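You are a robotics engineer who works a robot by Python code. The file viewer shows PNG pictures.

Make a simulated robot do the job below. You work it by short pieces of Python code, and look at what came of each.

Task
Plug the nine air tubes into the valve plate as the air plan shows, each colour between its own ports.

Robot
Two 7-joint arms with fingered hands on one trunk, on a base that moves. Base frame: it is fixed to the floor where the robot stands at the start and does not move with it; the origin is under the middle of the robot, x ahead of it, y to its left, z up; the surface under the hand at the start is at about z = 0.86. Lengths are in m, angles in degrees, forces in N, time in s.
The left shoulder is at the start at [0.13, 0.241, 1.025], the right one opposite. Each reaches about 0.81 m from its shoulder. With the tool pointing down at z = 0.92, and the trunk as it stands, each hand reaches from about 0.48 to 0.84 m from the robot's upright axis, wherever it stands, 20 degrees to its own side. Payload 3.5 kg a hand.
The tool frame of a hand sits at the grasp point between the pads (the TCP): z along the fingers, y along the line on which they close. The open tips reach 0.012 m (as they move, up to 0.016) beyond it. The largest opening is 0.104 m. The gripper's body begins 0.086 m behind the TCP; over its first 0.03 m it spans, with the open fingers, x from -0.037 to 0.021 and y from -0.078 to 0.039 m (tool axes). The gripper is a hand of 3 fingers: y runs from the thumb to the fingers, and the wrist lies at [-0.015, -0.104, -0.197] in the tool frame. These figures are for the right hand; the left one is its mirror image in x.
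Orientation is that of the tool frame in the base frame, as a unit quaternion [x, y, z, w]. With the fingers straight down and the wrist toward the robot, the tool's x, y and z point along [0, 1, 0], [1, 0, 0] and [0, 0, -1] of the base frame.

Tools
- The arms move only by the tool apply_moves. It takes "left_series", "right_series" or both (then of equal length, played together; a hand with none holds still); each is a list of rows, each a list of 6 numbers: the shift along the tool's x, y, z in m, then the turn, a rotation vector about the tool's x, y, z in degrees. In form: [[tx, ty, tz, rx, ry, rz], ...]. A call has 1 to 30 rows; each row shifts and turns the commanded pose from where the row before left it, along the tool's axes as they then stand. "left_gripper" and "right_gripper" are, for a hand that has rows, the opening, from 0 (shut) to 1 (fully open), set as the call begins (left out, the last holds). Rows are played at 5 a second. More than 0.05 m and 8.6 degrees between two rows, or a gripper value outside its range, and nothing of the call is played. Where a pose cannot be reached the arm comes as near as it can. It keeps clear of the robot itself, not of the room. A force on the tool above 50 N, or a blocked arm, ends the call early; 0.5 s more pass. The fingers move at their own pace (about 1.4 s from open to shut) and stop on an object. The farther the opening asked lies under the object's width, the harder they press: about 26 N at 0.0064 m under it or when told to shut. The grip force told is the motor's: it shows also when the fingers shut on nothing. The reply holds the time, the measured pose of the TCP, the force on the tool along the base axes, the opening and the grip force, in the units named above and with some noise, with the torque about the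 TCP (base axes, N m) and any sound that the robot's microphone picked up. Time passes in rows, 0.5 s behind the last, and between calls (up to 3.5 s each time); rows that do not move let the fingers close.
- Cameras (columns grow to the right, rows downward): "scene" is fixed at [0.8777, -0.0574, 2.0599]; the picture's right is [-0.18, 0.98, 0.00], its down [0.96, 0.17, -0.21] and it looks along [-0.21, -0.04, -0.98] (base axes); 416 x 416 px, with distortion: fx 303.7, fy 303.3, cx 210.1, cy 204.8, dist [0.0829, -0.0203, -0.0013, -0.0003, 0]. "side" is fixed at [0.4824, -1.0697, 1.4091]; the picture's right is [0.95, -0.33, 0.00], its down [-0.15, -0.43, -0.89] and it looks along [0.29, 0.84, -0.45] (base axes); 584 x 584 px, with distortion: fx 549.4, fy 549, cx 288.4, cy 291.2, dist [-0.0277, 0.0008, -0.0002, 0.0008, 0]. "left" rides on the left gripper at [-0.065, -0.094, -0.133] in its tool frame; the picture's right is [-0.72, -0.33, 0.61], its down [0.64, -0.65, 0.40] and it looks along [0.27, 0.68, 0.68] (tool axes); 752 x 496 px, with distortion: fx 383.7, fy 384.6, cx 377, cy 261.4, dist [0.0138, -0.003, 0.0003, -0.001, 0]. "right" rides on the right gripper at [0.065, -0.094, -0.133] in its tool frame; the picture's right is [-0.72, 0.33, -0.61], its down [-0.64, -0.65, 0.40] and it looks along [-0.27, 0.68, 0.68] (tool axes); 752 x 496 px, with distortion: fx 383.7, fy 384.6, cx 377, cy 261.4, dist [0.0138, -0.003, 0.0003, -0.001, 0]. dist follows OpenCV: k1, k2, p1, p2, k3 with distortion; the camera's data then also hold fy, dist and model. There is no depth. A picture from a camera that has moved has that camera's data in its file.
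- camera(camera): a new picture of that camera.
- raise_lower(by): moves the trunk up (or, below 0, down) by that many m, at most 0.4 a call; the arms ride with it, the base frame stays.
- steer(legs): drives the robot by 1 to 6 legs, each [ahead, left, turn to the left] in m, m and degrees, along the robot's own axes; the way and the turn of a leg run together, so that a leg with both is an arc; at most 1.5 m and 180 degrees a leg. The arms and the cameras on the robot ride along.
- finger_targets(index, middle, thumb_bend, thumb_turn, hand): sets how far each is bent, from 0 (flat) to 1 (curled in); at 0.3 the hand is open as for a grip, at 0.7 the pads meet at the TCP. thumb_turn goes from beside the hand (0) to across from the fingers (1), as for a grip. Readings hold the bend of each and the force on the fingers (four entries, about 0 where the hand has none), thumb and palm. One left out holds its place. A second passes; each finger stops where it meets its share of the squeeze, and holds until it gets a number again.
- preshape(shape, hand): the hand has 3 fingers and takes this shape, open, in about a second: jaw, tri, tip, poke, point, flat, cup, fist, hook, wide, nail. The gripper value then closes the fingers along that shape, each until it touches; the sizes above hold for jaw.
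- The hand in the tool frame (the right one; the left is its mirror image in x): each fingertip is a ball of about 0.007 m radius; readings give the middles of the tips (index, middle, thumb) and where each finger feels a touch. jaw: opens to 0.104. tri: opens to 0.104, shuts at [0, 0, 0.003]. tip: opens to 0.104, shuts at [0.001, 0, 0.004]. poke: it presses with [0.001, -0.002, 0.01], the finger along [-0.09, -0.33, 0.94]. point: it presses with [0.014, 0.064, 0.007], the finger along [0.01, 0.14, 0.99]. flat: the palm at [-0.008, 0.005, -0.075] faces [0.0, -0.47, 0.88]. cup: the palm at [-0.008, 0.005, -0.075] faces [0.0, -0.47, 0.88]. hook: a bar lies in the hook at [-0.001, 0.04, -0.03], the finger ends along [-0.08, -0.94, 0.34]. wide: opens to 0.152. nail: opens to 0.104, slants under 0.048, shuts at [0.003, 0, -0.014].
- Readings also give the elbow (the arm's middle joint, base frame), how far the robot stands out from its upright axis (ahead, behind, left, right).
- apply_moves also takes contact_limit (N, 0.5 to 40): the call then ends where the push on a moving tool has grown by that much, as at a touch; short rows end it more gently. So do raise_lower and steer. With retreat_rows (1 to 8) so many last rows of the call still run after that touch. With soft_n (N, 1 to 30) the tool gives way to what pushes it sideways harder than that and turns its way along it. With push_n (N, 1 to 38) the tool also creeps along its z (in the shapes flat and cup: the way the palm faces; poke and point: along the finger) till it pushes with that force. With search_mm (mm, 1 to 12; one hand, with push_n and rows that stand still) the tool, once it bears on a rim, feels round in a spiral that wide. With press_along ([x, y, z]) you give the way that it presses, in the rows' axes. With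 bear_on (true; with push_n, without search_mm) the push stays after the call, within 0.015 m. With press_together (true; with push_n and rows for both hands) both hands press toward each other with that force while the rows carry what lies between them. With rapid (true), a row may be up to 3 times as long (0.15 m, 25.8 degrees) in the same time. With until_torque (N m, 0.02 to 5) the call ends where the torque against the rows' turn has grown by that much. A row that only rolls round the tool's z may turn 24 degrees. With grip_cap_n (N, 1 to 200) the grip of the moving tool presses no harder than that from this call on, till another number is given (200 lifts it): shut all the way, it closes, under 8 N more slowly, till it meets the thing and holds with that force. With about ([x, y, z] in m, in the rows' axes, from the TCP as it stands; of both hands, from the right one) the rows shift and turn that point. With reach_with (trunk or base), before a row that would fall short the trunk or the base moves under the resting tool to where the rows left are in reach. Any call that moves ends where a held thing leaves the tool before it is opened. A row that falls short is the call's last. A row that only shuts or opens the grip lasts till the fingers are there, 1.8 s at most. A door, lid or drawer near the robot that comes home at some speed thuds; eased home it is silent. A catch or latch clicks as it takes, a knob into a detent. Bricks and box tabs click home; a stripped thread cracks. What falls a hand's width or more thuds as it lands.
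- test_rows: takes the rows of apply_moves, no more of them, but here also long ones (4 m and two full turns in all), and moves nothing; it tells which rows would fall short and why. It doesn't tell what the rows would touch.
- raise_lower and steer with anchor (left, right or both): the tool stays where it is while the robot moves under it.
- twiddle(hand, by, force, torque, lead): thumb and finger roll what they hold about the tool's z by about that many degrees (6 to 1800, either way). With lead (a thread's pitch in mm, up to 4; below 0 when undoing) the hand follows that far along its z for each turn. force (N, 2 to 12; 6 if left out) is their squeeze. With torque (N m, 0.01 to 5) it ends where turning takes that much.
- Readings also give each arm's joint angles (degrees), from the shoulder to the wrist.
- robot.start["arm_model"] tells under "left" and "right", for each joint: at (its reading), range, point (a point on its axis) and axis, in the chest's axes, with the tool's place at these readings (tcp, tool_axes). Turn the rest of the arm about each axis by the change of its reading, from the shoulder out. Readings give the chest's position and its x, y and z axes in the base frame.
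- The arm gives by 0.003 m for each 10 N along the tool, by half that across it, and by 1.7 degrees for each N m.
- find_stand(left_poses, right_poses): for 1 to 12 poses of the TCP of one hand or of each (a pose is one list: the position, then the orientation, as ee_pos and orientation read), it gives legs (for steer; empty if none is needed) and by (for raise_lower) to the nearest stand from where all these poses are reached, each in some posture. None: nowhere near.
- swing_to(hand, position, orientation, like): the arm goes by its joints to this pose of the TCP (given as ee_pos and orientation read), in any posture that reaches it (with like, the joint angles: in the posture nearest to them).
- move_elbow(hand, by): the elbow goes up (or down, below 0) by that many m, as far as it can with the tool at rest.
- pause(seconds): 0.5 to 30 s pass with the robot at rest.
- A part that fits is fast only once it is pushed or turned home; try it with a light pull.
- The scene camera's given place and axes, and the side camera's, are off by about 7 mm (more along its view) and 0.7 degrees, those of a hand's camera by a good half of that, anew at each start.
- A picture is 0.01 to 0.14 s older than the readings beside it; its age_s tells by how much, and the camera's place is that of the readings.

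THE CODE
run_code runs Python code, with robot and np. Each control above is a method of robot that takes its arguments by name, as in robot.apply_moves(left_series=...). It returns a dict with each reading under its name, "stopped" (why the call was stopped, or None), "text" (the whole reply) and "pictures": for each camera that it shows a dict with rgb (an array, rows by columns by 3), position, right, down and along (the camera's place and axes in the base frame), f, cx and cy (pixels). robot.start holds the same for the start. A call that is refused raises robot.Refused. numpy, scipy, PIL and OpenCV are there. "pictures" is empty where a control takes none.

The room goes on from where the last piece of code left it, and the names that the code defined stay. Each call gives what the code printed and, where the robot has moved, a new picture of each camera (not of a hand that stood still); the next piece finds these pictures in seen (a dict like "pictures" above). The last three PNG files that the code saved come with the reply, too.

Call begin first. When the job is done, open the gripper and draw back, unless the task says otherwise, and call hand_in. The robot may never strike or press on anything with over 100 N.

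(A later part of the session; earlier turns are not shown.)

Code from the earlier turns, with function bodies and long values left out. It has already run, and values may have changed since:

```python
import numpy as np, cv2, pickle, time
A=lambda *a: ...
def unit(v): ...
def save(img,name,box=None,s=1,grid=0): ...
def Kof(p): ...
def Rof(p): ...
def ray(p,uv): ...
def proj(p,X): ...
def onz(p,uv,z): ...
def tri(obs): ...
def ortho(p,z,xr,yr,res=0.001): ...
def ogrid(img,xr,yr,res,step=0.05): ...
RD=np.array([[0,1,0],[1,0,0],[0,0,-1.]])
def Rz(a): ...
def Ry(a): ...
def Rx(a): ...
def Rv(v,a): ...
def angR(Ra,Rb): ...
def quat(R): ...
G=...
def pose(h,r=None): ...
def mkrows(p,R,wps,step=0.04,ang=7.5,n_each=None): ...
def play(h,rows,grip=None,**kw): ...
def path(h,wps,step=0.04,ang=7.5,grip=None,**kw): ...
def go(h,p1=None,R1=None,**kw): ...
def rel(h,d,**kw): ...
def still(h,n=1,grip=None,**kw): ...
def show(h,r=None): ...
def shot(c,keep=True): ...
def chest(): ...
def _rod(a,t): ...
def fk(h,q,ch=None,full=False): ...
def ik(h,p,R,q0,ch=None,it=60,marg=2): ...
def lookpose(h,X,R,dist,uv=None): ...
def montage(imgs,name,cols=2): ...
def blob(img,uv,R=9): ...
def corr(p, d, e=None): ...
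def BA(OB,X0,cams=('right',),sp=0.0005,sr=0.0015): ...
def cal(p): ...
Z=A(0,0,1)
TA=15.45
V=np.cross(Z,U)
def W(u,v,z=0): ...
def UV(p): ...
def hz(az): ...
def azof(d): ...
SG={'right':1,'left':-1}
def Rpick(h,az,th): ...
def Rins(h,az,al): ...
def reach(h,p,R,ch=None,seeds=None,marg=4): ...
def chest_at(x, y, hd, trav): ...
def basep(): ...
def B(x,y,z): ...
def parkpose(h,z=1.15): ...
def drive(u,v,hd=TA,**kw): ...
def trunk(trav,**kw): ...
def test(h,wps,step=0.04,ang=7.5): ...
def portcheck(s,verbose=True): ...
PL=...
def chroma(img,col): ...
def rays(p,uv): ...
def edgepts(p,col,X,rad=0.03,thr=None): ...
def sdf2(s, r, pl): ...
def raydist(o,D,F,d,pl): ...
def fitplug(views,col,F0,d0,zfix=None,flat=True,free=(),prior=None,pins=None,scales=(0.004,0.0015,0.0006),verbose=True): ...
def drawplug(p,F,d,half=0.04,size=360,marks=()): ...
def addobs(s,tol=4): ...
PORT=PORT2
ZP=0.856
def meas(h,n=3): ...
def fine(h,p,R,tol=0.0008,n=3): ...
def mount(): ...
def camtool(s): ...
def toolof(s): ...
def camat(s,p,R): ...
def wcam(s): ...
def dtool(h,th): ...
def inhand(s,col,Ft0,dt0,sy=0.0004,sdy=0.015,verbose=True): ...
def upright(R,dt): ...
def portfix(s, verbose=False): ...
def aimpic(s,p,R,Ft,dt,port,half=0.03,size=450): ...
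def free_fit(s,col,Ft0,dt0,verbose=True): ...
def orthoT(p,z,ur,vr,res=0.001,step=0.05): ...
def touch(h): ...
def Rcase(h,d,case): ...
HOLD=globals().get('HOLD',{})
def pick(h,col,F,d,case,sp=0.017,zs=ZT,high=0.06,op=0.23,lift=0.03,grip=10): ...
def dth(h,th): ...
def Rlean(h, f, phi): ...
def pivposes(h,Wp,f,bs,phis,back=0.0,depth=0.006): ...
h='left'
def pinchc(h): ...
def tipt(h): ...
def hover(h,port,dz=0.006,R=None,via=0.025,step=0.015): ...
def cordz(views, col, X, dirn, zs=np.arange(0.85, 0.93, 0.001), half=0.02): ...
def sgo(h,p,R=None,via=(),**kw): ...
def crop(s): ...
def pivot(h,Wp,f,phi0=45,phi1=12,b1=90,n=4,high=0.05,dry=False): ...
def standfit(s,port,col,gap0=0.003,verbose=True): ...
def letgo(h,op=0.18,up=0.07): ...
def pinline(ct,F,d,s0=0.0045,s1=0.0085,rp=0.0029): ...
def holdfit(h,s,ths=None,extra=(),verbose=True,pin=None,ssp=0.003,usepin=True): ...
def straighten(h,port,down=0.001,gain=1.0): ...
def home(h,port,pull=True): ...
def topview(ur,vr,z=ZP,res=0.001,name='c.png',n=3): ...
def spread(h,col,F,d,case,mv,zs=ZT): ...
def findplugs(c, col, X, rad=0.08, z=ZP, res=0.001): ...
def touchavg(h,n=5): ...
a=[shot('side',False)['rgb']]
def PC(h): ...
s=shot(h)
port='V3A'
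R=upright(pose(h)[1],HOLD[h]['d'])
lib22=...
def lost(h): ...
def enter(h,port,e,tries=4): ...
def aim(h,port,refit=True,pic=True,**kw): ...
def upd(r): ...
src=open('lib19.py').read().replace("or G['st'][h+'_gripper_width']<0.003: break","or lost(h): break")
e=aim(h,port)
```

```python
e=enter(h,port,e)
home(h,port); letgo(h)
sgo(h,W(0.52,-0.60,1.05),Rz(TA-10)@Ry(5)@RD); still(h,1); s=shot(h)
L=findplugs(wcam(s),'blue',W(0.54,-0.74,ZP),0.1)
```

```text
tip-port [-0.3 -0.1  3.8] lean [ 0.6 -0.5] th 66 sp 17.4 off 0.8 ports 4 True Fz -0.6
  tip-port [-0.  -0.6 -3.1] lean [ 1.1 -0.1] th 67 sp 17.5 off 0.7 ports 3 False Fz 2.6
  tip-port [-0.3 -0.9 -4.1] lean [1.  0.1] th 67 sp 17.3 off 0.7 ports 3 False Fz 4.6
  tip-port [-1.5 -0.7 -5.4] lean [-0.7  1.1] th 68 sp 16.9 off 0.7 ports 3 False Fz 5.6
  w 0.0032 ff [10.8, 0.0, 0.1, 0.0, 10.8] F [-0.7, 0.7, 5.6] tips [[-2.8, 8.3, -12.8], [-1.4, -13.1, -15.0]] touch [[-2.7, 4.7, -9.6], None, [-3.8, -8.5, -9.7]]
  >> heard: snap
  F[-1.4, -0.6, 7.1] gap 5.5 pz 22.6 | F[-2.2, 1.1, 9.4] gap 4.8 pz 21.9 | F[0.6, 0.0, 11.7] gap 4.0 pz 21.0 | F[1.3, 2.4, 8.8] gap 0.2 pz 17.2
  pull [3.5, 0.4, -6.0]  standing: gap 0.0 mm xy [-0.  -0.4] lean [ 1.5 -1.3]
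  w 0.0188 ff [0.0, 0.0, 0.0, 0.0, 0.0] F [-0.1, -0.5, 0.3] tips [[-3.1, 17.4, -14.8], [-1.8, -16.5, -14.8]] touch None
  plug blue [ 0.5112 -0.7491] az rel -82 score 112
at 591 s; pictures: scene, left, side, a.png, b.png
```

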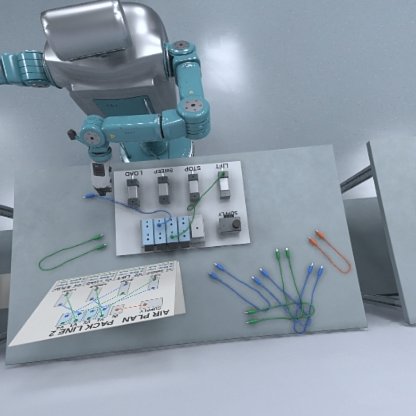

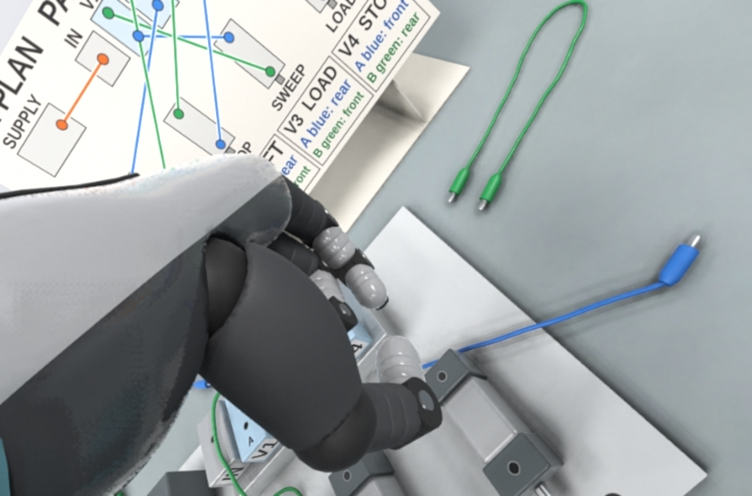

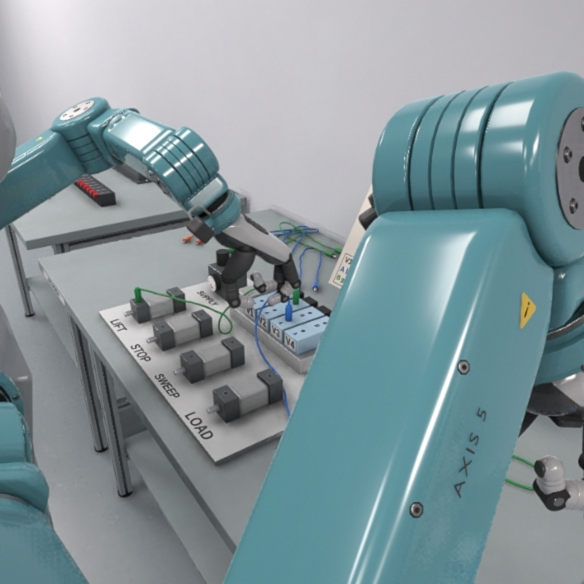

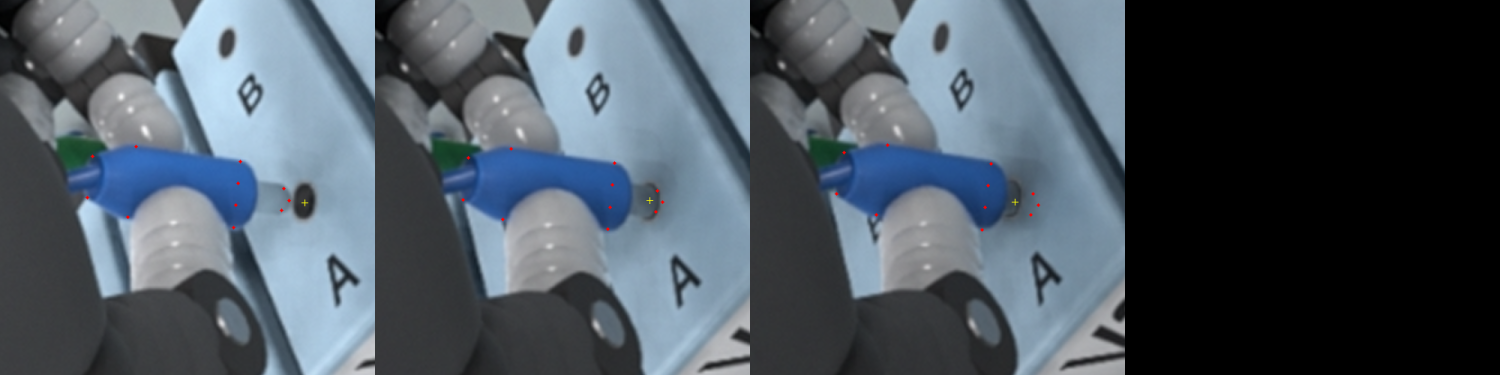

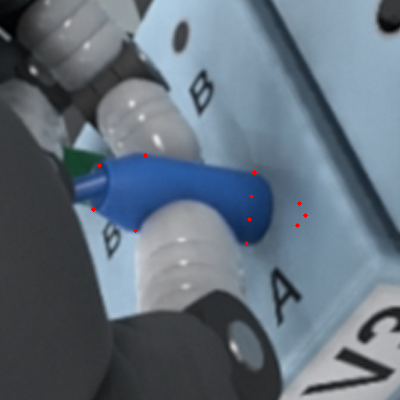

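```python
src=open('lib9.py').read().replace("def PC(h): return A(SG[h]*0.003,-0.001,-0.0145)\n","").replace("if G['st'][h+'_gripper_width']<0.004: raise","if lost(h): raise").replace("F,d,zfix=zc,scales=(0.003,0.0015,0.0006))","F,d,zfix=zc,scales=(0.003,0.0015,0.0006),verbose=False)").replace("scales=(0.0015,0.0006))","scales=(0.0015,0.0006),verbose=False)")
src=src.replace("p,R=target(F,d); a=[]\n","p,R=target(F,d); a=[]; t=test(h,[(p+A(0,0,high),R),(p-A(0,0,0.003),R),(p+A(0,0,0.08),R)])\n    if 'every row' not in t: print(t[:700]); raise RuntimeError('reach')\n")
open('lib9.py','w').write(src); exec(src)
F,d=L[0]
drive(0.03,-0.70,anchor='left'); trunk(0.27,anchor='both')
pick(h,'blue',F,d,'A',sp=0.0155)
sgo(h,W(0.53,-0.66,0.97),step=0.015)
pivot(h,PORT['LOADr']+V*0.020,-V)
port='LOADr'
hover(h,port,dz=0.008,via=0.012); e=aim(h,port,pic=False); save(G['aimpic'],'c.png')
```

```text
base [ 0.0257 -0.707 ] 16.0
  (touch)
  touch z 0.8442 expected 0.842
  w 0.0239 ff [1.7, 0.0, 0.0, 0.0, 0.0] F [0.4, -0.3, 0.7] tips [[-2.1, 19.4, -14.3], [-2.1, -19.8, -15.3]] touch [[-5.9, 15.0, -6.4], None, None]
  w 0.0084 ff [8.0, 0.0, 0.0, 0.1, 4.9] F [0.9, -0.9, 3.3] tips [[-2.7, 10.2, -14.1], [-2.5, -13.1, -15.9]] touch [[-4.1, 8.1, -12.2], None, [-3.1, -7.2, -14.7]]
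  in tool F [-19.2  -1.2 -12.7] d [-1.     0.001 -0.001] pinch at 16.2 mm
  w 0.007 ff [9.2, 0.1, 0.0, 0.0, 9.2] F [-0.2, -0.3, 0.0] tips [[-3.2, 8.6, -14.8], [-2.1, -13.2, -14.3]] touch [[-3.2, 5.2, -13.7], None, [-1.6, -8.0, -15.1]]
  off target left 0.0042 0.3
  off target left 0.0042 0.3
  w 0.0054 ff [10.0, 0.0, 0.1, 0.0, 9.7] F [0.1, 2.0, -0.4] tips [[-2.9, 8.6, -14.2], [-2.1, -13.2, -14.3]] touch [[-4.0, 3.6, -11.7], None, [-1.9, -7.6, -13.2]]
  w 0.0047 ff [9.0, 0.1, 0.0, 0.0, 9.8] F [-0.8, 2.0, 0.0] tips [[-4.8, 9.1, -13.2], [-0.2, -12.5, -14.3]] touch [[-2.3, 3.7, -10.0], None, [-0.7, -7.9, -9.1]]
  w 0.0046 ff [8.5, 0.1, 0.0, 0.0, 8.5] F [0.0, 0.5, -0.5] tips [[-4.5, 8.0, -13.0], [-1.4, -12.9, -13.7]] touch [[-2.2, 3.9, -10.7], None, [-2.0, -8.0, -10.4]]
  hold d [-0.48 -0.1   0.87] th 61.0 sp 17.3 off [ 2.7 -0.7  1.4] tip [-14.4  -5.9  12.5] score 127 pin 7.5/-0.30*
  tip-port [1.8 2.8 8.4] lean [1.8 1.2] th 62 sp 17.5 off 3.2 ports 2 True Fz 0.2
at 624 s; pictures: scene, right, left, side, a.png, b.png, c.png
```

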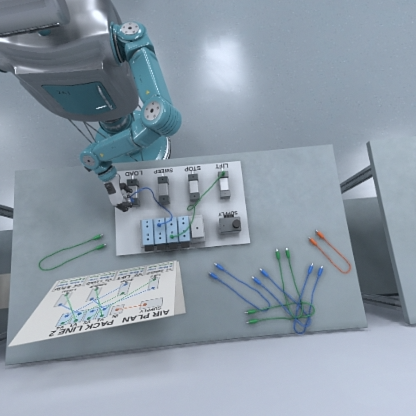

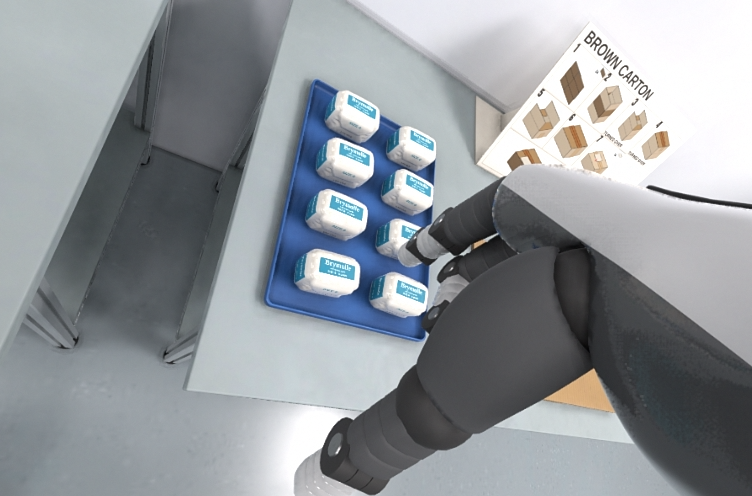

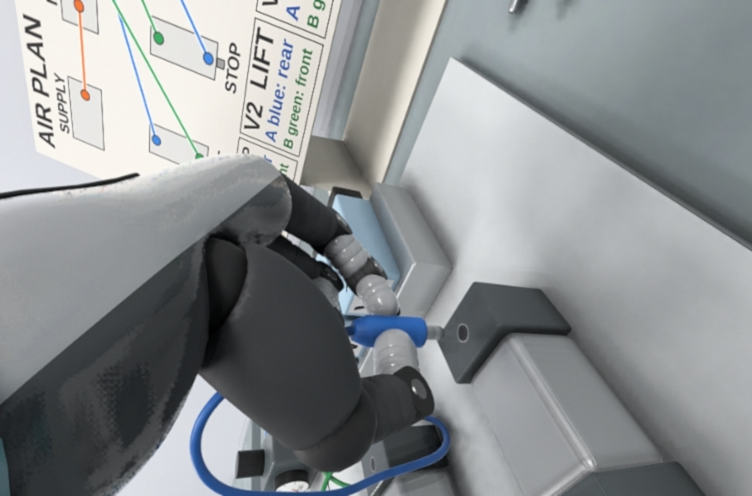

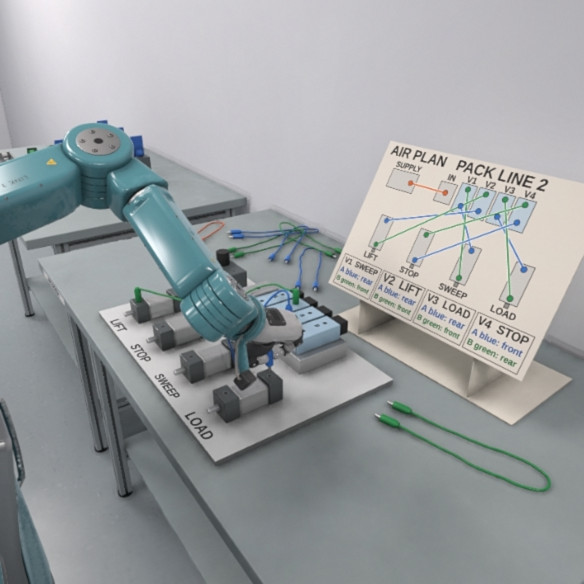

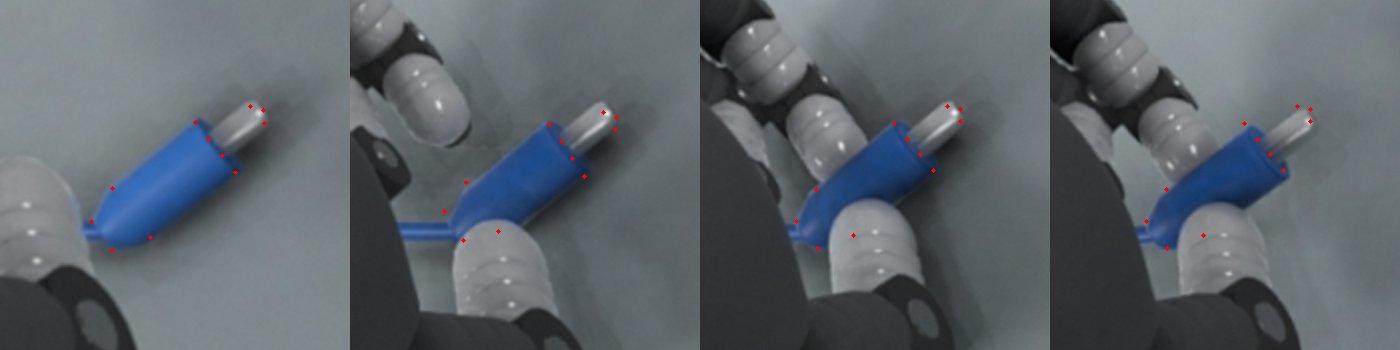

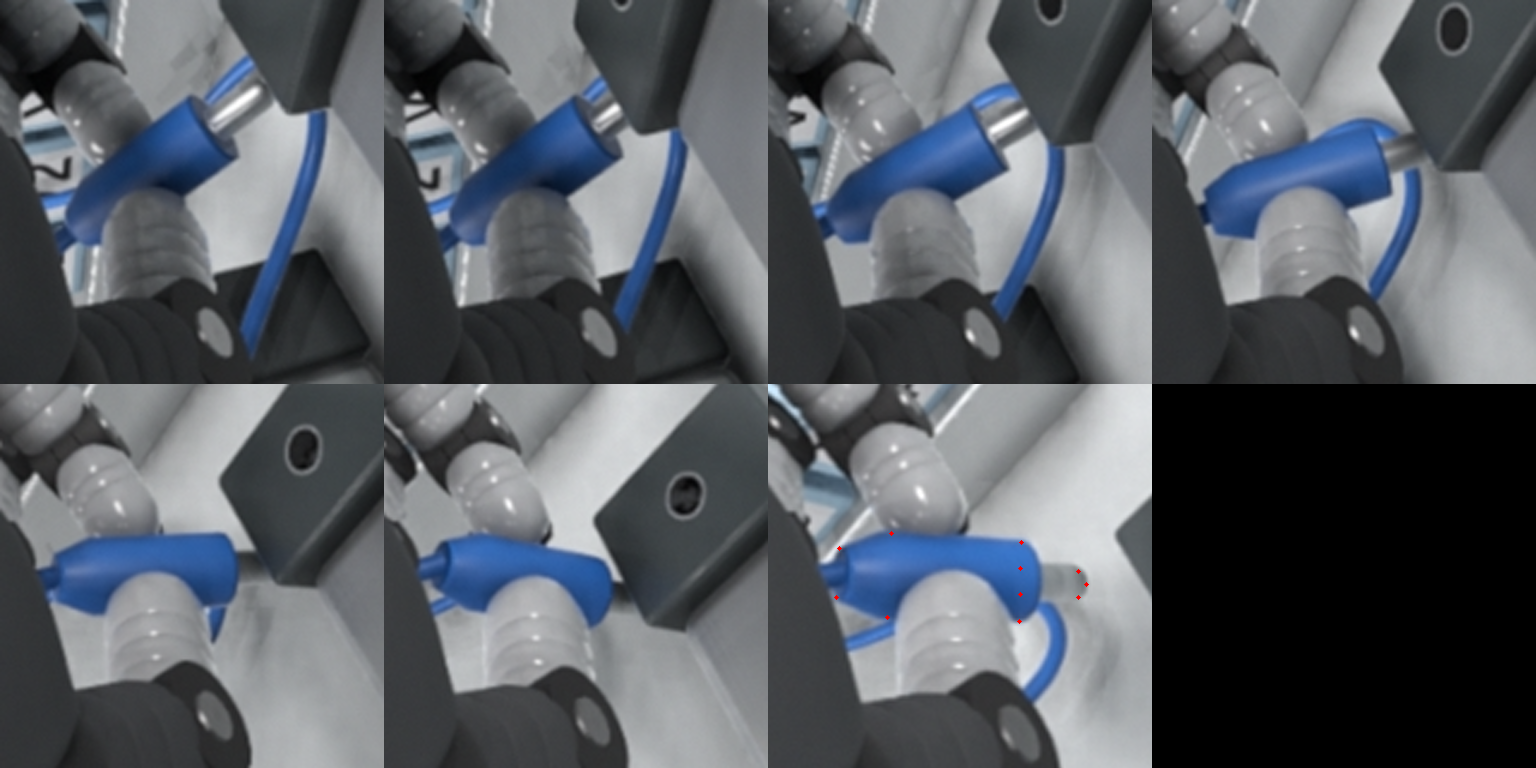

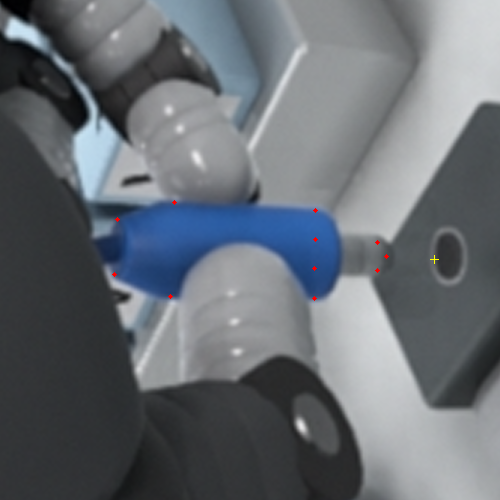

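```python
lib23=r'''
def recenter(h,port,sp=0.0165,lim=0.0024):
    H=HOLD[h]; v=H['F']-PC(h); s0=v@H['d']; off=v-s0*H['d']
    if np.linalg.norm(off)<lim and s0>0.0135: return
    fz=G['st'][h+'_force'][2]; p,R=pose(h); play(h,mkrows(p,R,[(p+A(0,0,max(fz,0)*0.0003),R)],0.002))
    still(h,3,grip=0.17); s=shot(h); F,d,c,pp,RR=standfit(s,port,H['col'],0.006)
    e=F-d*sp-(pp+RR@PC(h)); print('  recentre',(e*1000).round(1))
    if np.linalg.norm(e)>0.008: raise RuntimeError('recentre far')
    rel(h,e,step=0.003); still(h,1); still(h,4,grip=0.0,grip_cap_n=10)
def plugin(h,port,e):
    e=enter(h,port,e); recenter(h,port); home(h,port); letgo(h)
'''
exec(lib23); open('lib23.py','w').write(lib23)
plugin(h,port,e)
sgo(h,W(0.50,-0.42,1.12),Rz(TA-20)@Ry(10)@RD); still(h,1)
```

```text
tip-port [0.3 0.4 5.4] lean [2.  1.8] th 63 sp 17.5 off 3.1 ports 2 True Fz -0.5
  (touch)
  tip-port [ 0.5  0.7 -4.4] lean [2.2 2.2] th 63 sp 17.6 off 3.3 ports 0 False Fz 0.8
  tip-port [-0.1  0.9 -5.3] lean [2.1 2.9] th 64 sp 17.6 off 3.3 ports 0 False Fz 3.2
  w 0.005 ff [10.0, 0.0, 0.0, 0.0, 10.7] F [-0.4, 0.2, 4.8] tips [[-4.5, 9.4, -12.6], [-2.2, -13.0, -15.2]] touch [[-2.2, 3.8, -9.3], None, [-1.4, -7.3, -8.9]]
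  tip-port [ 0.5  1.2 -5.3] lean [1.6 1.5] th 63 sp 17.3 off 3.3 ports 1 False Fz 4.8
  w 0.005 ff [10.0, 0.0, 0.0, 0.0, 10.7] F [-0.4, 0.2, 4.8] tips [[-4.5, 9.4, -12.6], [-2.2, -13.0, -15.2]] touch [[-2.2, 3.8, -9.3], None, [-1.4, -7.3, -8.9]]
  standing: gap 9.6 mm xy [-0.   0.4] lean [ 0.4 -0.5]
  recentre [-2.1  2.9  0.9]
  F[-0.2, 0.8, 5.8] gap 8.0 pz 23.9 | F[-0.9, 0.8, 9.2] gap 8.6 pz 24.1 | F[-1.2, 1.6, 9.5] gap 9.9 pz 23.7 | F[0.0, 1.6, 13.6] gap 7.7 pz 21.6 | F[-1.0, 2.5, 15.7] gap 7.7 pz 21.0 | F[-1.9, -0.2, 15.1] gap 7.4 pz 19.3 | F[-1.5, 0.5, 14.8] gap 6.9 pz 18.1 | F[-1.6, 0.4, 14.4] gap 5.4 pz 14.5 | F[-2.8, -1.0, 17.9] gap 5.5 pz 14.3 | F[-0.1, -0.8, 18.6] gap 5.4 pz 13.8 | F[-2.2, -1.0, 22.7] gap 5.1 pz 12.4
Traceback (most recent call last):
  File "code70", line 15, in <module>
    plugin(h,port,e)
    ~~~~~~^^^^^^^^^^
RuntimeError: no snap
at 653 s; pictures: scene, left, side, a.png, b.png
```

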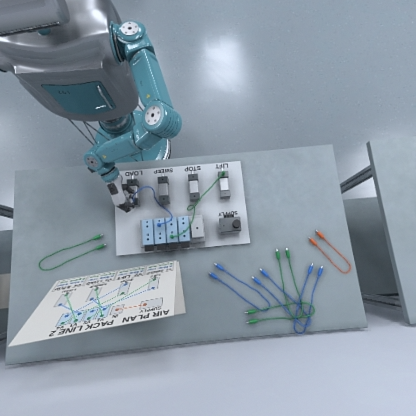

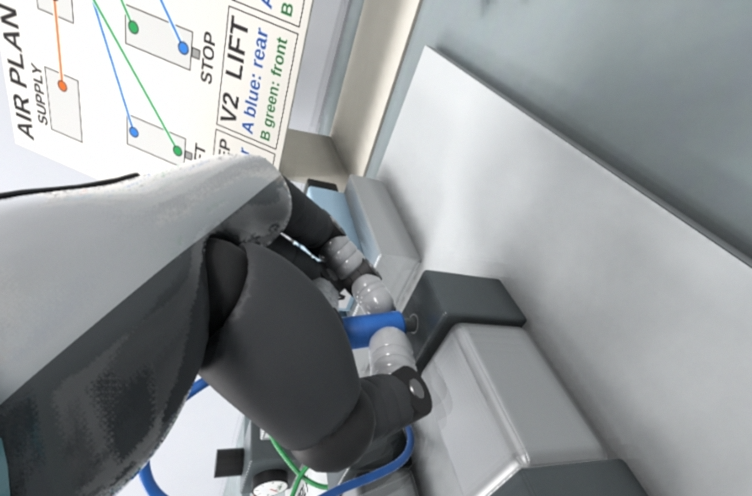

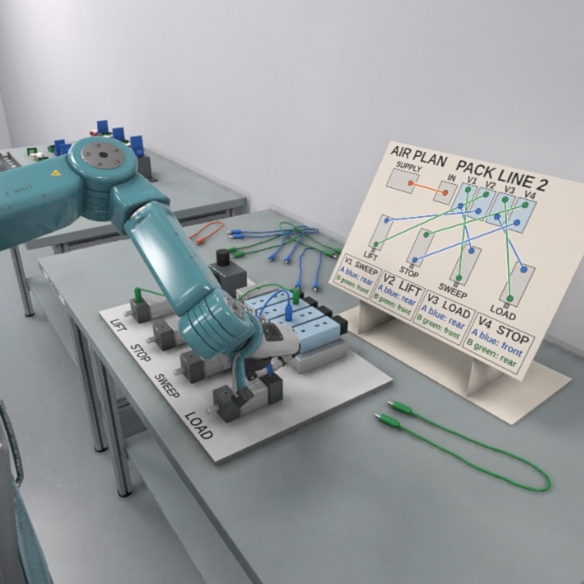

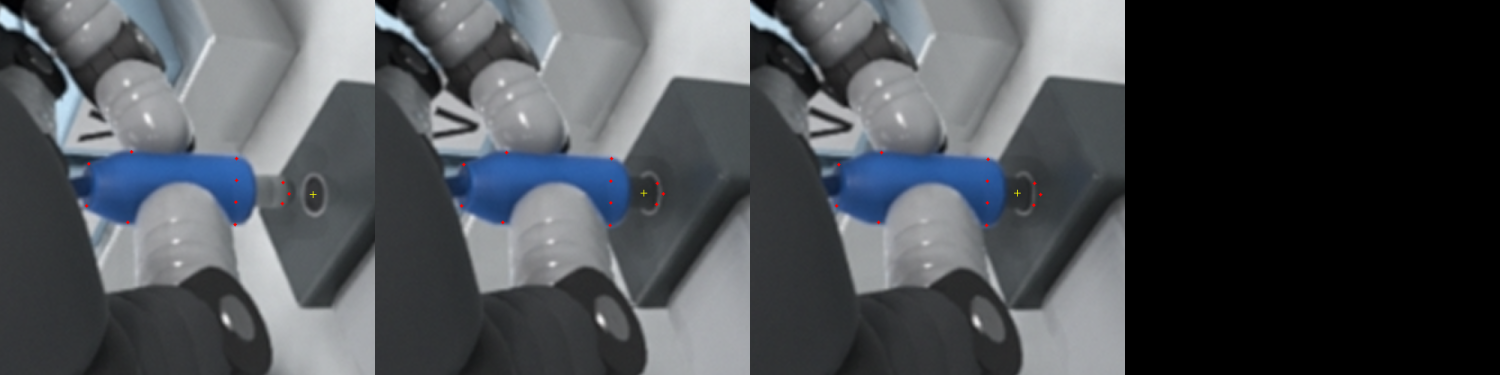

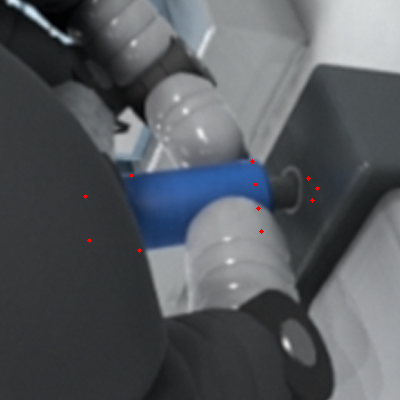

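```python
p,R=pose(h); play(h,mkrows(p,R,[(p+A(0,0,0.0065),R)],0.002)); still(h,2); touch(h)
s=shot(h); pp,RR,o=portfix(s,True); c=camat(s,pp,RR); X=PORT[port]
ss=[shot('side',False) for _ in range(4)]; sd=cal(ss[0]); sd['rgb']=np.mean([q['rgb'] for q in ss],0).astype(np.uint8)
Cw=pp+RR@PC(h); print('pinch-port',UV(Cw-X)*1000)
pr=lambda F,d:np.r_[(F+d*(F[2]-X[2])/-d[2]-X)[:2]/0.0005,d[:2]/0.3]
F,d=fitplug([c],'blue',X+Z*0.007,unit(-Z-V*0.2),flat=False,prior=pr,scales=(0.002,0.001,0.0005)); print(UV(F-X)*1000,np.degrees(UV(d)))
montage([drawplug(c,F,d,0.035,600,marks=[X]),drawplug(sd,F,d,0.035,600,marks=[X])],'a.png')
```

```text
w 0.0068 ff [24.9, 2.5, 0.0, 0.0, 25.2] F [1.8, -2.0, 8.7] tips [[-2.6, 9.4, -12.6], [-1.7, -12.6, -15.9]] touch [[-3.6, 4.8, -7.3], [12.6, 2.8, -31.7], [-2.3, -7.4, -10.4]]
pinch-port [-1.6912  0.5552 13.0045]
fit F [ 0.6865 -0.3881  0.904 ] az -85.2 el -69.3 [(131, 0.2)] {}
[-0.3263  1.8688  3.4895] [ -3.7412 -19.879  -53.6063]
at 654 s; pictures: scene, side, a.png
```

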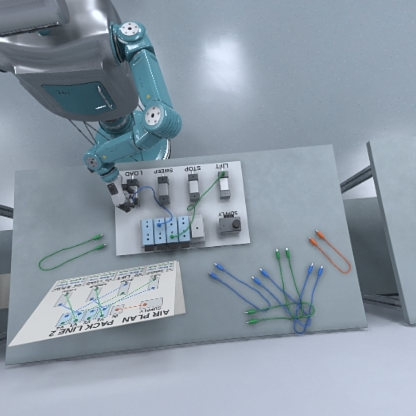

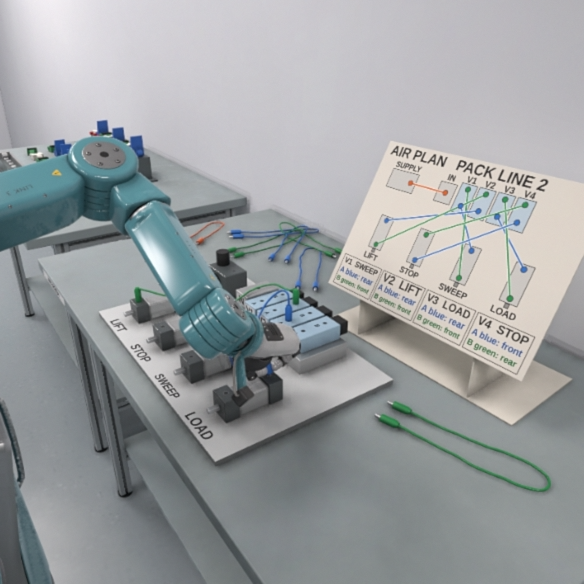

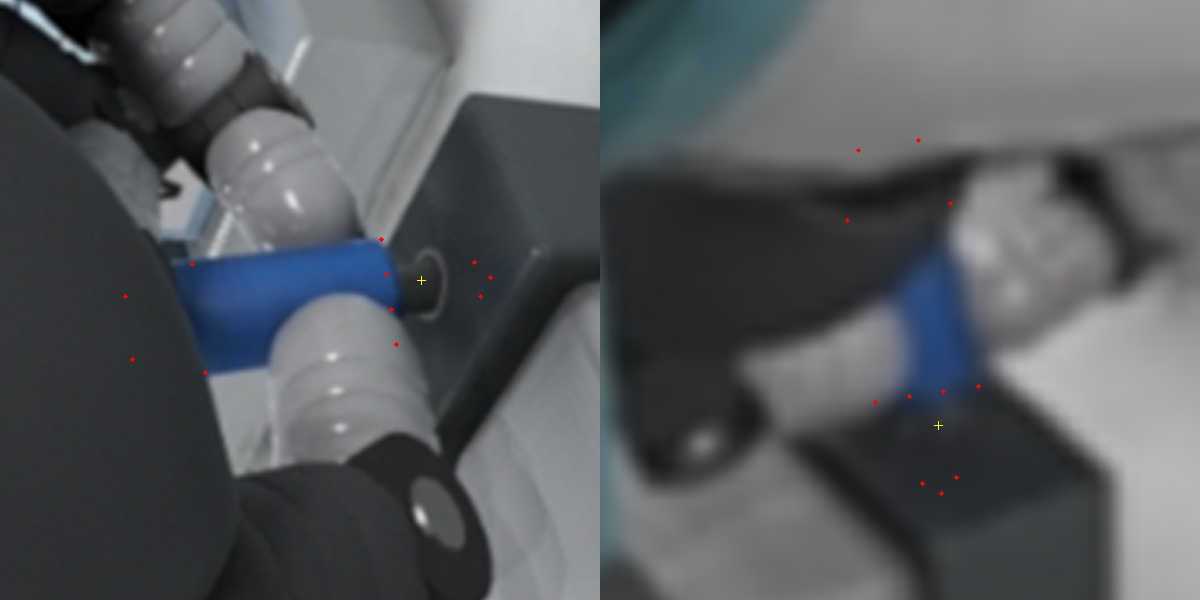

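```python
def crop2pix(p,F,d,half,size,xy):
    uv=proj(p,F-d*0.01); dist=(F-p['position'])@p['along']; r=max(10,int(half/max(dist,0.05)*p['f'])); k=size/(2*r)
    x0,y0=int(uv[0])-r,int(uv[1])-r; return A((xy[0]+0.5)/k+x0-0.5,(xy[1]+0.5)/k+y0-0.5)
uvp=crop2pix(c,F,d,0.035,600,(427,286)); Xp=onz(c,uvp,X[2]); print('port seen at',UV(Xp-X)*1000)
res=[]
for lean in(0.1,0.2,0.3,0.4):
  for gap in(0.005,0.008):
    d0=unit(-Z-V*lean)
    def pr(F,d):
        v=RR.T@(F-Cw); dd=RR.T@d; off=v-dd*(v@dd)
        return np.r_[(F+d*(F[2]-X[2])/-d[2]-Xp)[:2]/0.0002,off[1]/0.0003,dd[1]/0.06]
    F1,d1=fitplug([c],'blue',Xp-d0*gap,d0,flat=False,prior=pr,scales=(0.002,0.001,0.0005),verbose=False)
    v,s_=raydist(c['position'],rays(c,edgepts(c,'blue',F1-d1*0.014)),F1,d1,PL); sc=np.exp(-(v/0.0004)**2).sum()-0.5*(pr(F1,d1)**2).sum()
    res.append((sc,F1,d1)); print(round(sc),UV(F1-Xp).round(4)*1000,np.degrees(UV(d1))[:2].round(1))
_,F,d=max(res,key=lambda t:t[0]); v=F-Cw; print('sp',v@d*1000,'off',UV(v-d*(v@d))*1000)
montage([drawplug(c,F,d,0.035,600,marks=[Xp]),drawplug(sd,F,d,0.035,600,marks=[X])],'a.png')
```

```text
port seen at [-1.5867 -0.6843  0.    ]
109 [0.  1.5 4.8] [ -0.9 -16.6]
109 [0.  1.5 4.8] [ -1.1 -16.7]
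109 [0.  1.5 4.8] [ -1.  -16.6]
109 [0.  1.5 4.8] [ -0.6 -16.2]
109 [0.  1.5 4.8] [ -0.8 -16.3]
109 [-0.   1.5  4.9] [ -0.5 -16. ]
109 [0.  1.5 4.8] [ -1.1 -16.8]
109 [0.1 1.5 4.7] [ -1.4 -17.1]
sp 7.828601896957379 off [ 0.3584  2.6185 -0.8309]
at 654 s; pictures: a.png
```

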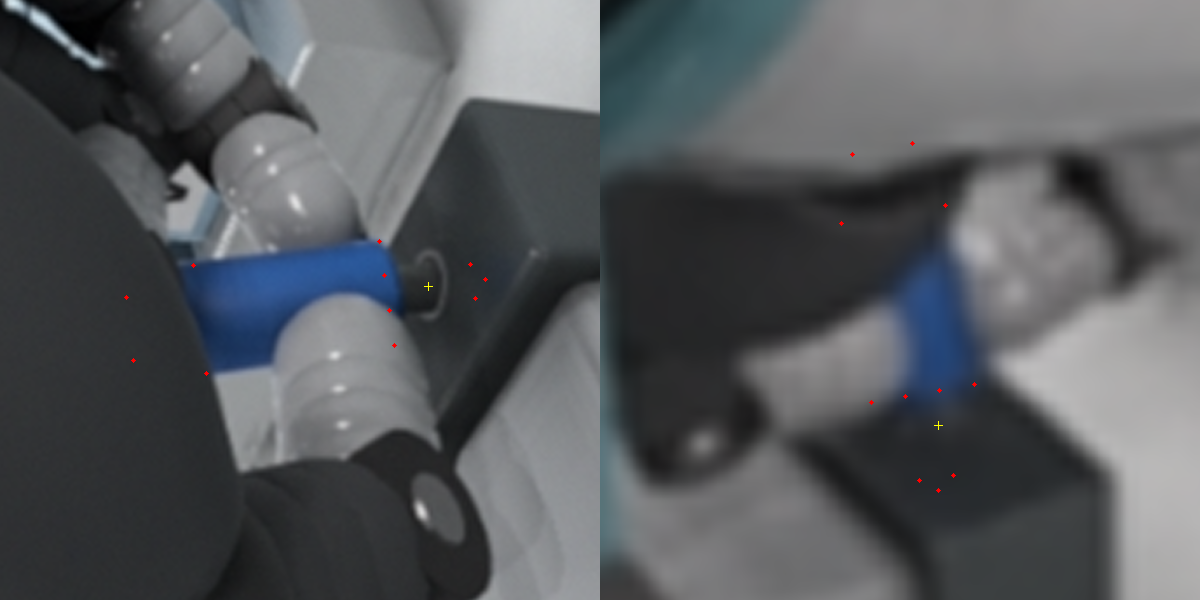

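```python
def leanfit(s,port,col,F0,d0):
    pp,RR,o=portfix(s); c=camat(s,pp,RR); X=PORT[port]; Cw=pp+RR@PC(s['cam'])
    def pr(F,d):
        v=RR.T@(F-Cw); dd=RR.T@d; off=v-dd*(v@dd)
        return np.r_[(F+d*(F[2]-X[2])/-d[2]-X)[:2]/0.001,off[1]/0.0003,dd[1]/0.06]
    F,d=fitplug([c],col,F0,d0,flat=False,prior=pr,scales=(0.002,0.001,0.0005),verbose=False); v=F-Cw
    print('  gap %.1f'%((F[2]-X[2])*1000),'lean',np.degrees(UV(d))[:2].round(1),'sp %.1f'%(v@d*1000),'off',(UV(v-d*(v@d))*1000).round(1),'F',G['st'][s['cam']+'_force'])
    return F,d,c
rel(h,(0,0,0.002)); still(h,3,grip=0.0,grip_cap_n=10); a=[]
for i in range(3):
    m=d*0.013*0.7; m[2]=0; rel(h,m,step=0.001,contact_limit=6); still(h,2); touch(h)
    F,d,c=leanfit(shot(h),port,'blue',F,unit(d-Z)); a.append(drawplug(c,F,d,0.035,450))
    if np.hypot(d[0],d[1])<0.05: break
montage(a,'a.png',3)
```

```text
w 0.0066 ff [11.5, 3.2, 0.1, 0.0, 10.6] F [1.1, 0.9, 8.1] tips [[-2.1, 10.6, -12.4], [-1.7, -12.6, -15.9]] touch [[-3.2, 5.0, -9.6], [10.6, 2.2, -31.4], [-0.9, -6.7, -12.4]]
  gap 5.4 lean [ 4.7 -9.3] sp 8.0 off [ 0.3  2.5 -0.4] F [1.1, 0.9, 8.1]
  w 0.0066 ff [10.6, 3.0, 0.1, 0.0, 11.1] F [-1.2, 3.4, 9.1] tips [[-2.1, 10.6, -12.4], [-0.9, -11.9, -16.2]] touch [[-2.7, 4.6, -8.4], [10.6, 1.9, -32.1], [-1.1, -6.8, -10.5]]
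  gap 5.6 lean [ 5.1 -7.2] sp 7.7 off [ 0.3  3.4 -0.4] F [-1.2, 3.4, 9.1]
  w 0.0066 ff [10.5, 3.2, 0.1, 0.0, 11.1] F [-0.6, 2.9, 8.6] tips [[-2.1, 10.6, -12.4], [-0.9, -11.9, -16.2]] touch [[-2.9, 4.5, -9.8], [11.1, 2.0, -32.1], [-1.8, -7.3, -10.6]]
  gap 5.8 lean [ 8.4 -3.1] sp 7.8 off [ 0.2  3.2 -0.2] F [-0.6, 2.9, 8.6]
at 660 s; pictures: scene, side, a.png
```

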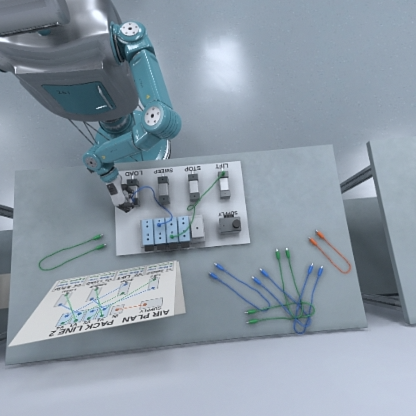

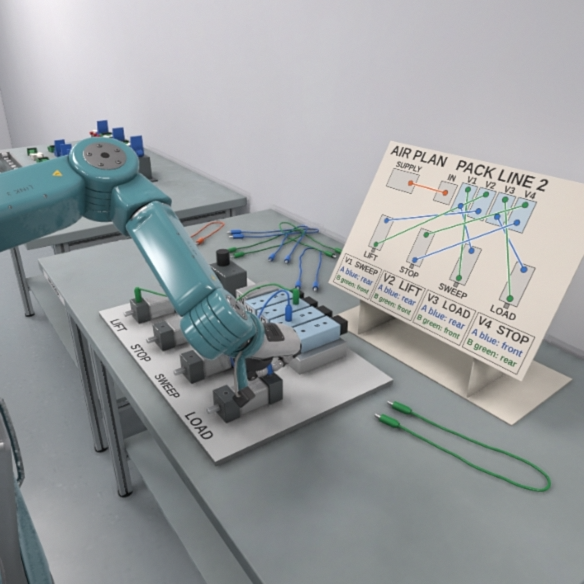

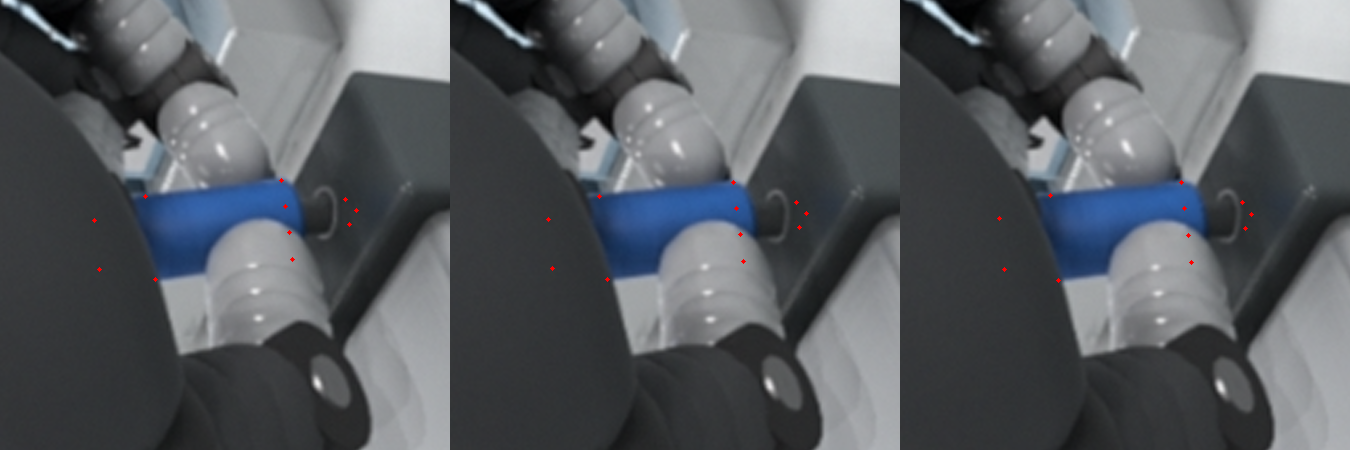

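```python
for i in range(4):
    if G['st'][h+'_force'][2]<3: break
    rel(h,(0,0,0.0012)); still(h,2); print(G['st'][h+'_force'])
r=play(h,mkrows(*pose(h),[(pose(h)[0]+A(0,0,0.008),pose(h)[1])],0.002),grip=0.18); still(h,2); touch(h)
s1=shot(h)
sgo(h,pose(h)[0]+A(0,0,0.03),step=0.01); R0=pose(h)[1]
R=Rz(TA+20)@RD; sgo(h,lookpose(h,PORT[port],R,0.24,(500,300)),R,step=0.02); still(h,1); s2=shot(h)
ss=[shot('side',False) for _ in range(4)]; sd=cal(ss[0]); sd['rgb']=np.mean([q['rgb'] for q in ss],0).astype(np.uint8)
vs=[camat(s,*portfix(s,True)[:2]) for s in(s1,s2)]+[sd]
pr=lambda F,d:np.r_[(F+d*(F[2]-X[2])/-d[2]-X)[:2]/0.001,d[:2]/0.3]
F,d=fitplug(vs,'blue',X+Z*0.006,-Z,flat=False,prior=pr,scales=(0.003,0.001,0.0005)); print(UV(F-X)*1000,np.degrees(UV(d)))
montage([drawplug(c,F,d,0.035,450,marks=[X]) for c in vs],'a.png',3)
```

```text
[-1.4, 3.7, 8.0]
[0.5, 1.4, 3.2]
[-0.8, 1.4, 3.2]
[-0.7, 2.1, 1.2]
  w 0.0187 ff [0.0, 0.5, 0.0, 0.0, 0.0] F [-0.1, -2.0, -0.6] tips [[-2.5, 16.5, -13.0], [-2.1, -17.2, -14.7]] touch [None, [8.1, 5.9, -23.3], None]
 portfix [-0.1 -0.5  0.3  0.   0.2  0.7] ['LOADf', 'SWEEPf', 'V3B', 'V4A', 'V4B'] res 0.1
fit F [ 0.6873 -0.3886  0.9063] az -82.6 el -82.1 [(164, 0.23), (137, 0.14), (57, 0.9)] {}
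[0.3222 1.0905 5.8453] [ -1.0997  -7.7823 -56.7542]
at 669 s; pictures: scene, left, side, a.png
```

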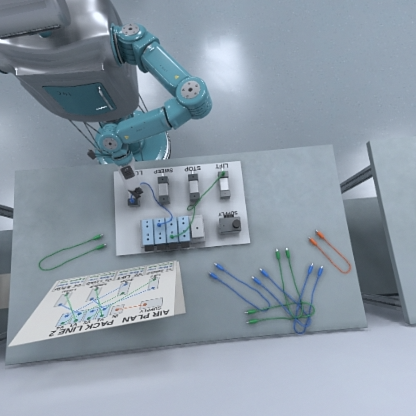

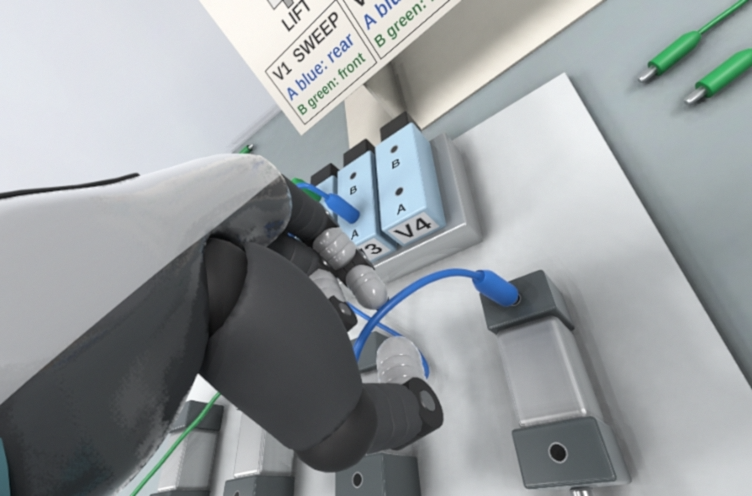

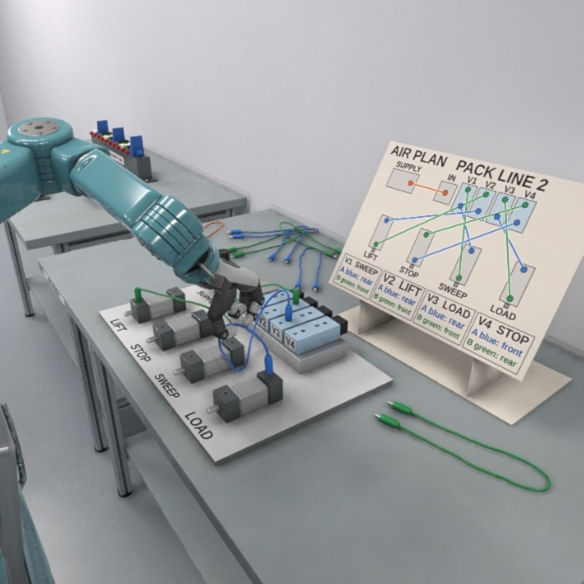

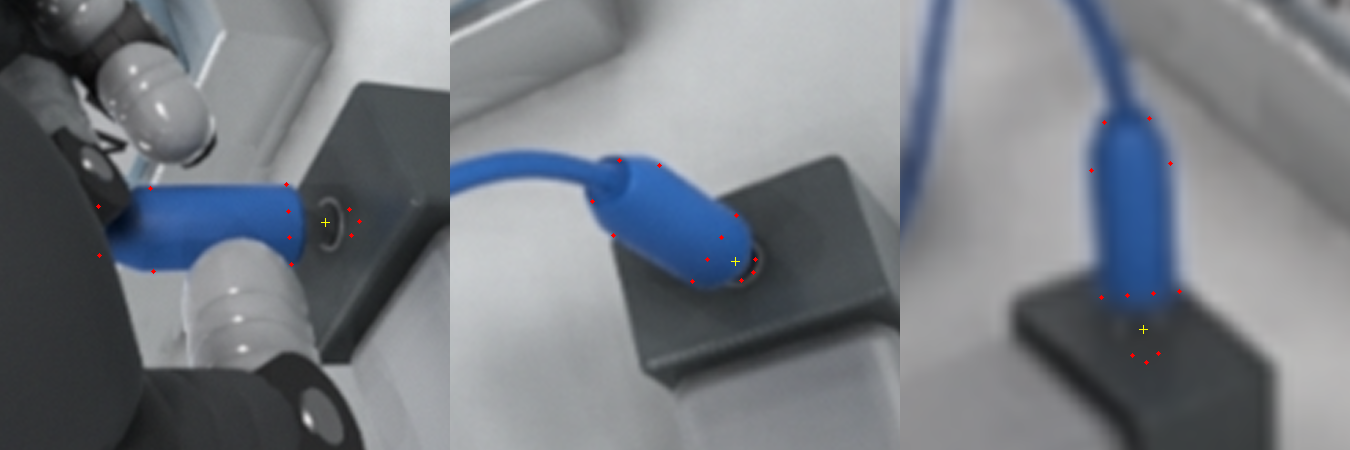

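```python
lib24=r'''
TC=A(0,0.0012,0.0035)
def tripush(h,port,col,F,d,yaw=0,sp=0.016,tilt=0):
    X=PORT[port]; R=Rz(TA+yaw)@Ry(-tilt)@RD; C=F-d*sp; p=C-R@TC
    sgo(h,p+A(0,0,0.06),R,step=0.02); upd(robot.preshape(shape='tri',hand=h)); still(h,1,grip=0.3)
    sgo(h,p+A(0,0,0.02),R,step=0.01); still(h,1); s=shot(h); pp,RR,o=portfix(s); e=p-pp; print('  to go',(e*1000).round(1))
    r=rel(h,e,step=0.003,contact_limit=3); still(h,1); a=[save(shot(h)['rgb'],None,(330,250,490,410) if h=='left' else (262,250,422,410),2.4)]
    if r['stopped']: touch(h); montage(a,'a.png'); raise RuntimeError('bump')
    still(h,5,grip=0.0,grip_cap_n=8); touch(h); m=X-C; m[2]=0; rel(h,m,step=0.001); still(h,3,grip=0.0,grip_cap_n=200); print('  ',G['st'][h+'_finger forces'],G['st'][h+'_force']); a.append(crop(shot(h)))
    snap=False; z0=pose(h)[0][2]; log=[]
    for i in range(10):
        r=rel(h,(0,0,-0.002),step=0.001,contact_limit=12); snap|='snap' in r['text']; r=still(h,2); snap|='snap' in r['text']; fz=r[h+'_force'][2]
        log.append('F%s dz %.1f'%(r[h+'_force'],(pose(h)[0][2]-z0)*1000))
        if (snap and fz>12.5) or fz>21 or pose(h)[0][2]-z0<-0.012: break
    print('  '+' | '.join(log)); a.append(crop(shot(h))); montage(a,'a.png',3); G['snapped'][port]=snap
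    p,R=pose(h); play(h,mkrows(p,R,[(p+A(0,0,fz*0.00035),R)],0.002))
    if not snap: raise RuntimeError('no snap')
    for i in range(8):
        r=rel(h,(0,0,0.0015),step=0.0015); r=still(h,2)
        if r[h+'_force'][2]<-2.5: break
    print('  pull',r[h+'_force']); still(h,3,grip=0.28); rel(h,(0,0,0.07),step=0.01,contact_limit=4)
'''
exec(lib24); open('lib24.py','w').write(lib24)
tripush(h,port,'blue',F,d)
sgo(h,W(0.50,-0.42,1.12),Rz(TA-20)@Ry(10)@RD); still(h,1)
```

```text
to go [  0.   -0.1 -18.9]
  w 0.0065 ff [3.9, 2.9, 0.1, 0.0, 6.4] F [-0.3, -0.7, -0.3] tips [[-9.4, 9.3, 3.9], [-1.1, -11.2, 2.4]] touch [[-5.5, 5.5, 3.8], [5.1, 4.9, 3.8], [-0.8, -5.0, 2.4]]
   [0.1, 6.0, 0.0, 0.1, 0.1, 0.1] [-2.1, -0.7, 1.0]
STOPPED: stopped in row 2 (left hand): the held thing left the tool; the commanded pose is now the measured one
  F[-0.7, 0.3, -0.5] dz 1.5 | F[-0.8, -0.2, 1.4] dz -0.9 | F[-0.9, -0.8, 0.0] dz -4.2 | F[-0.1, -0.7, 0.5] dz -5.0 | F[-1.8, -0.6, -0.1] dz -7.8 | F[-0.9, 0.4, 3.0] dz -8.0 | F[-0.7, -0.9, 3.5] dz -11.8 | F[-1.7, -1.5, 5.7] dz -11.7 | F[0.3, -1.3, 5.3] dz -12.7
Traceback (most recent call last):
  File "code75", line 25, in <module>
    tripush(h,port,'blue',F,d)
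    ~~~~~~~^^^^^^^^^^^^^^^^^^^
RuntimeError: no snap
at 697 s; pictures: scene, left, side, a.png
```

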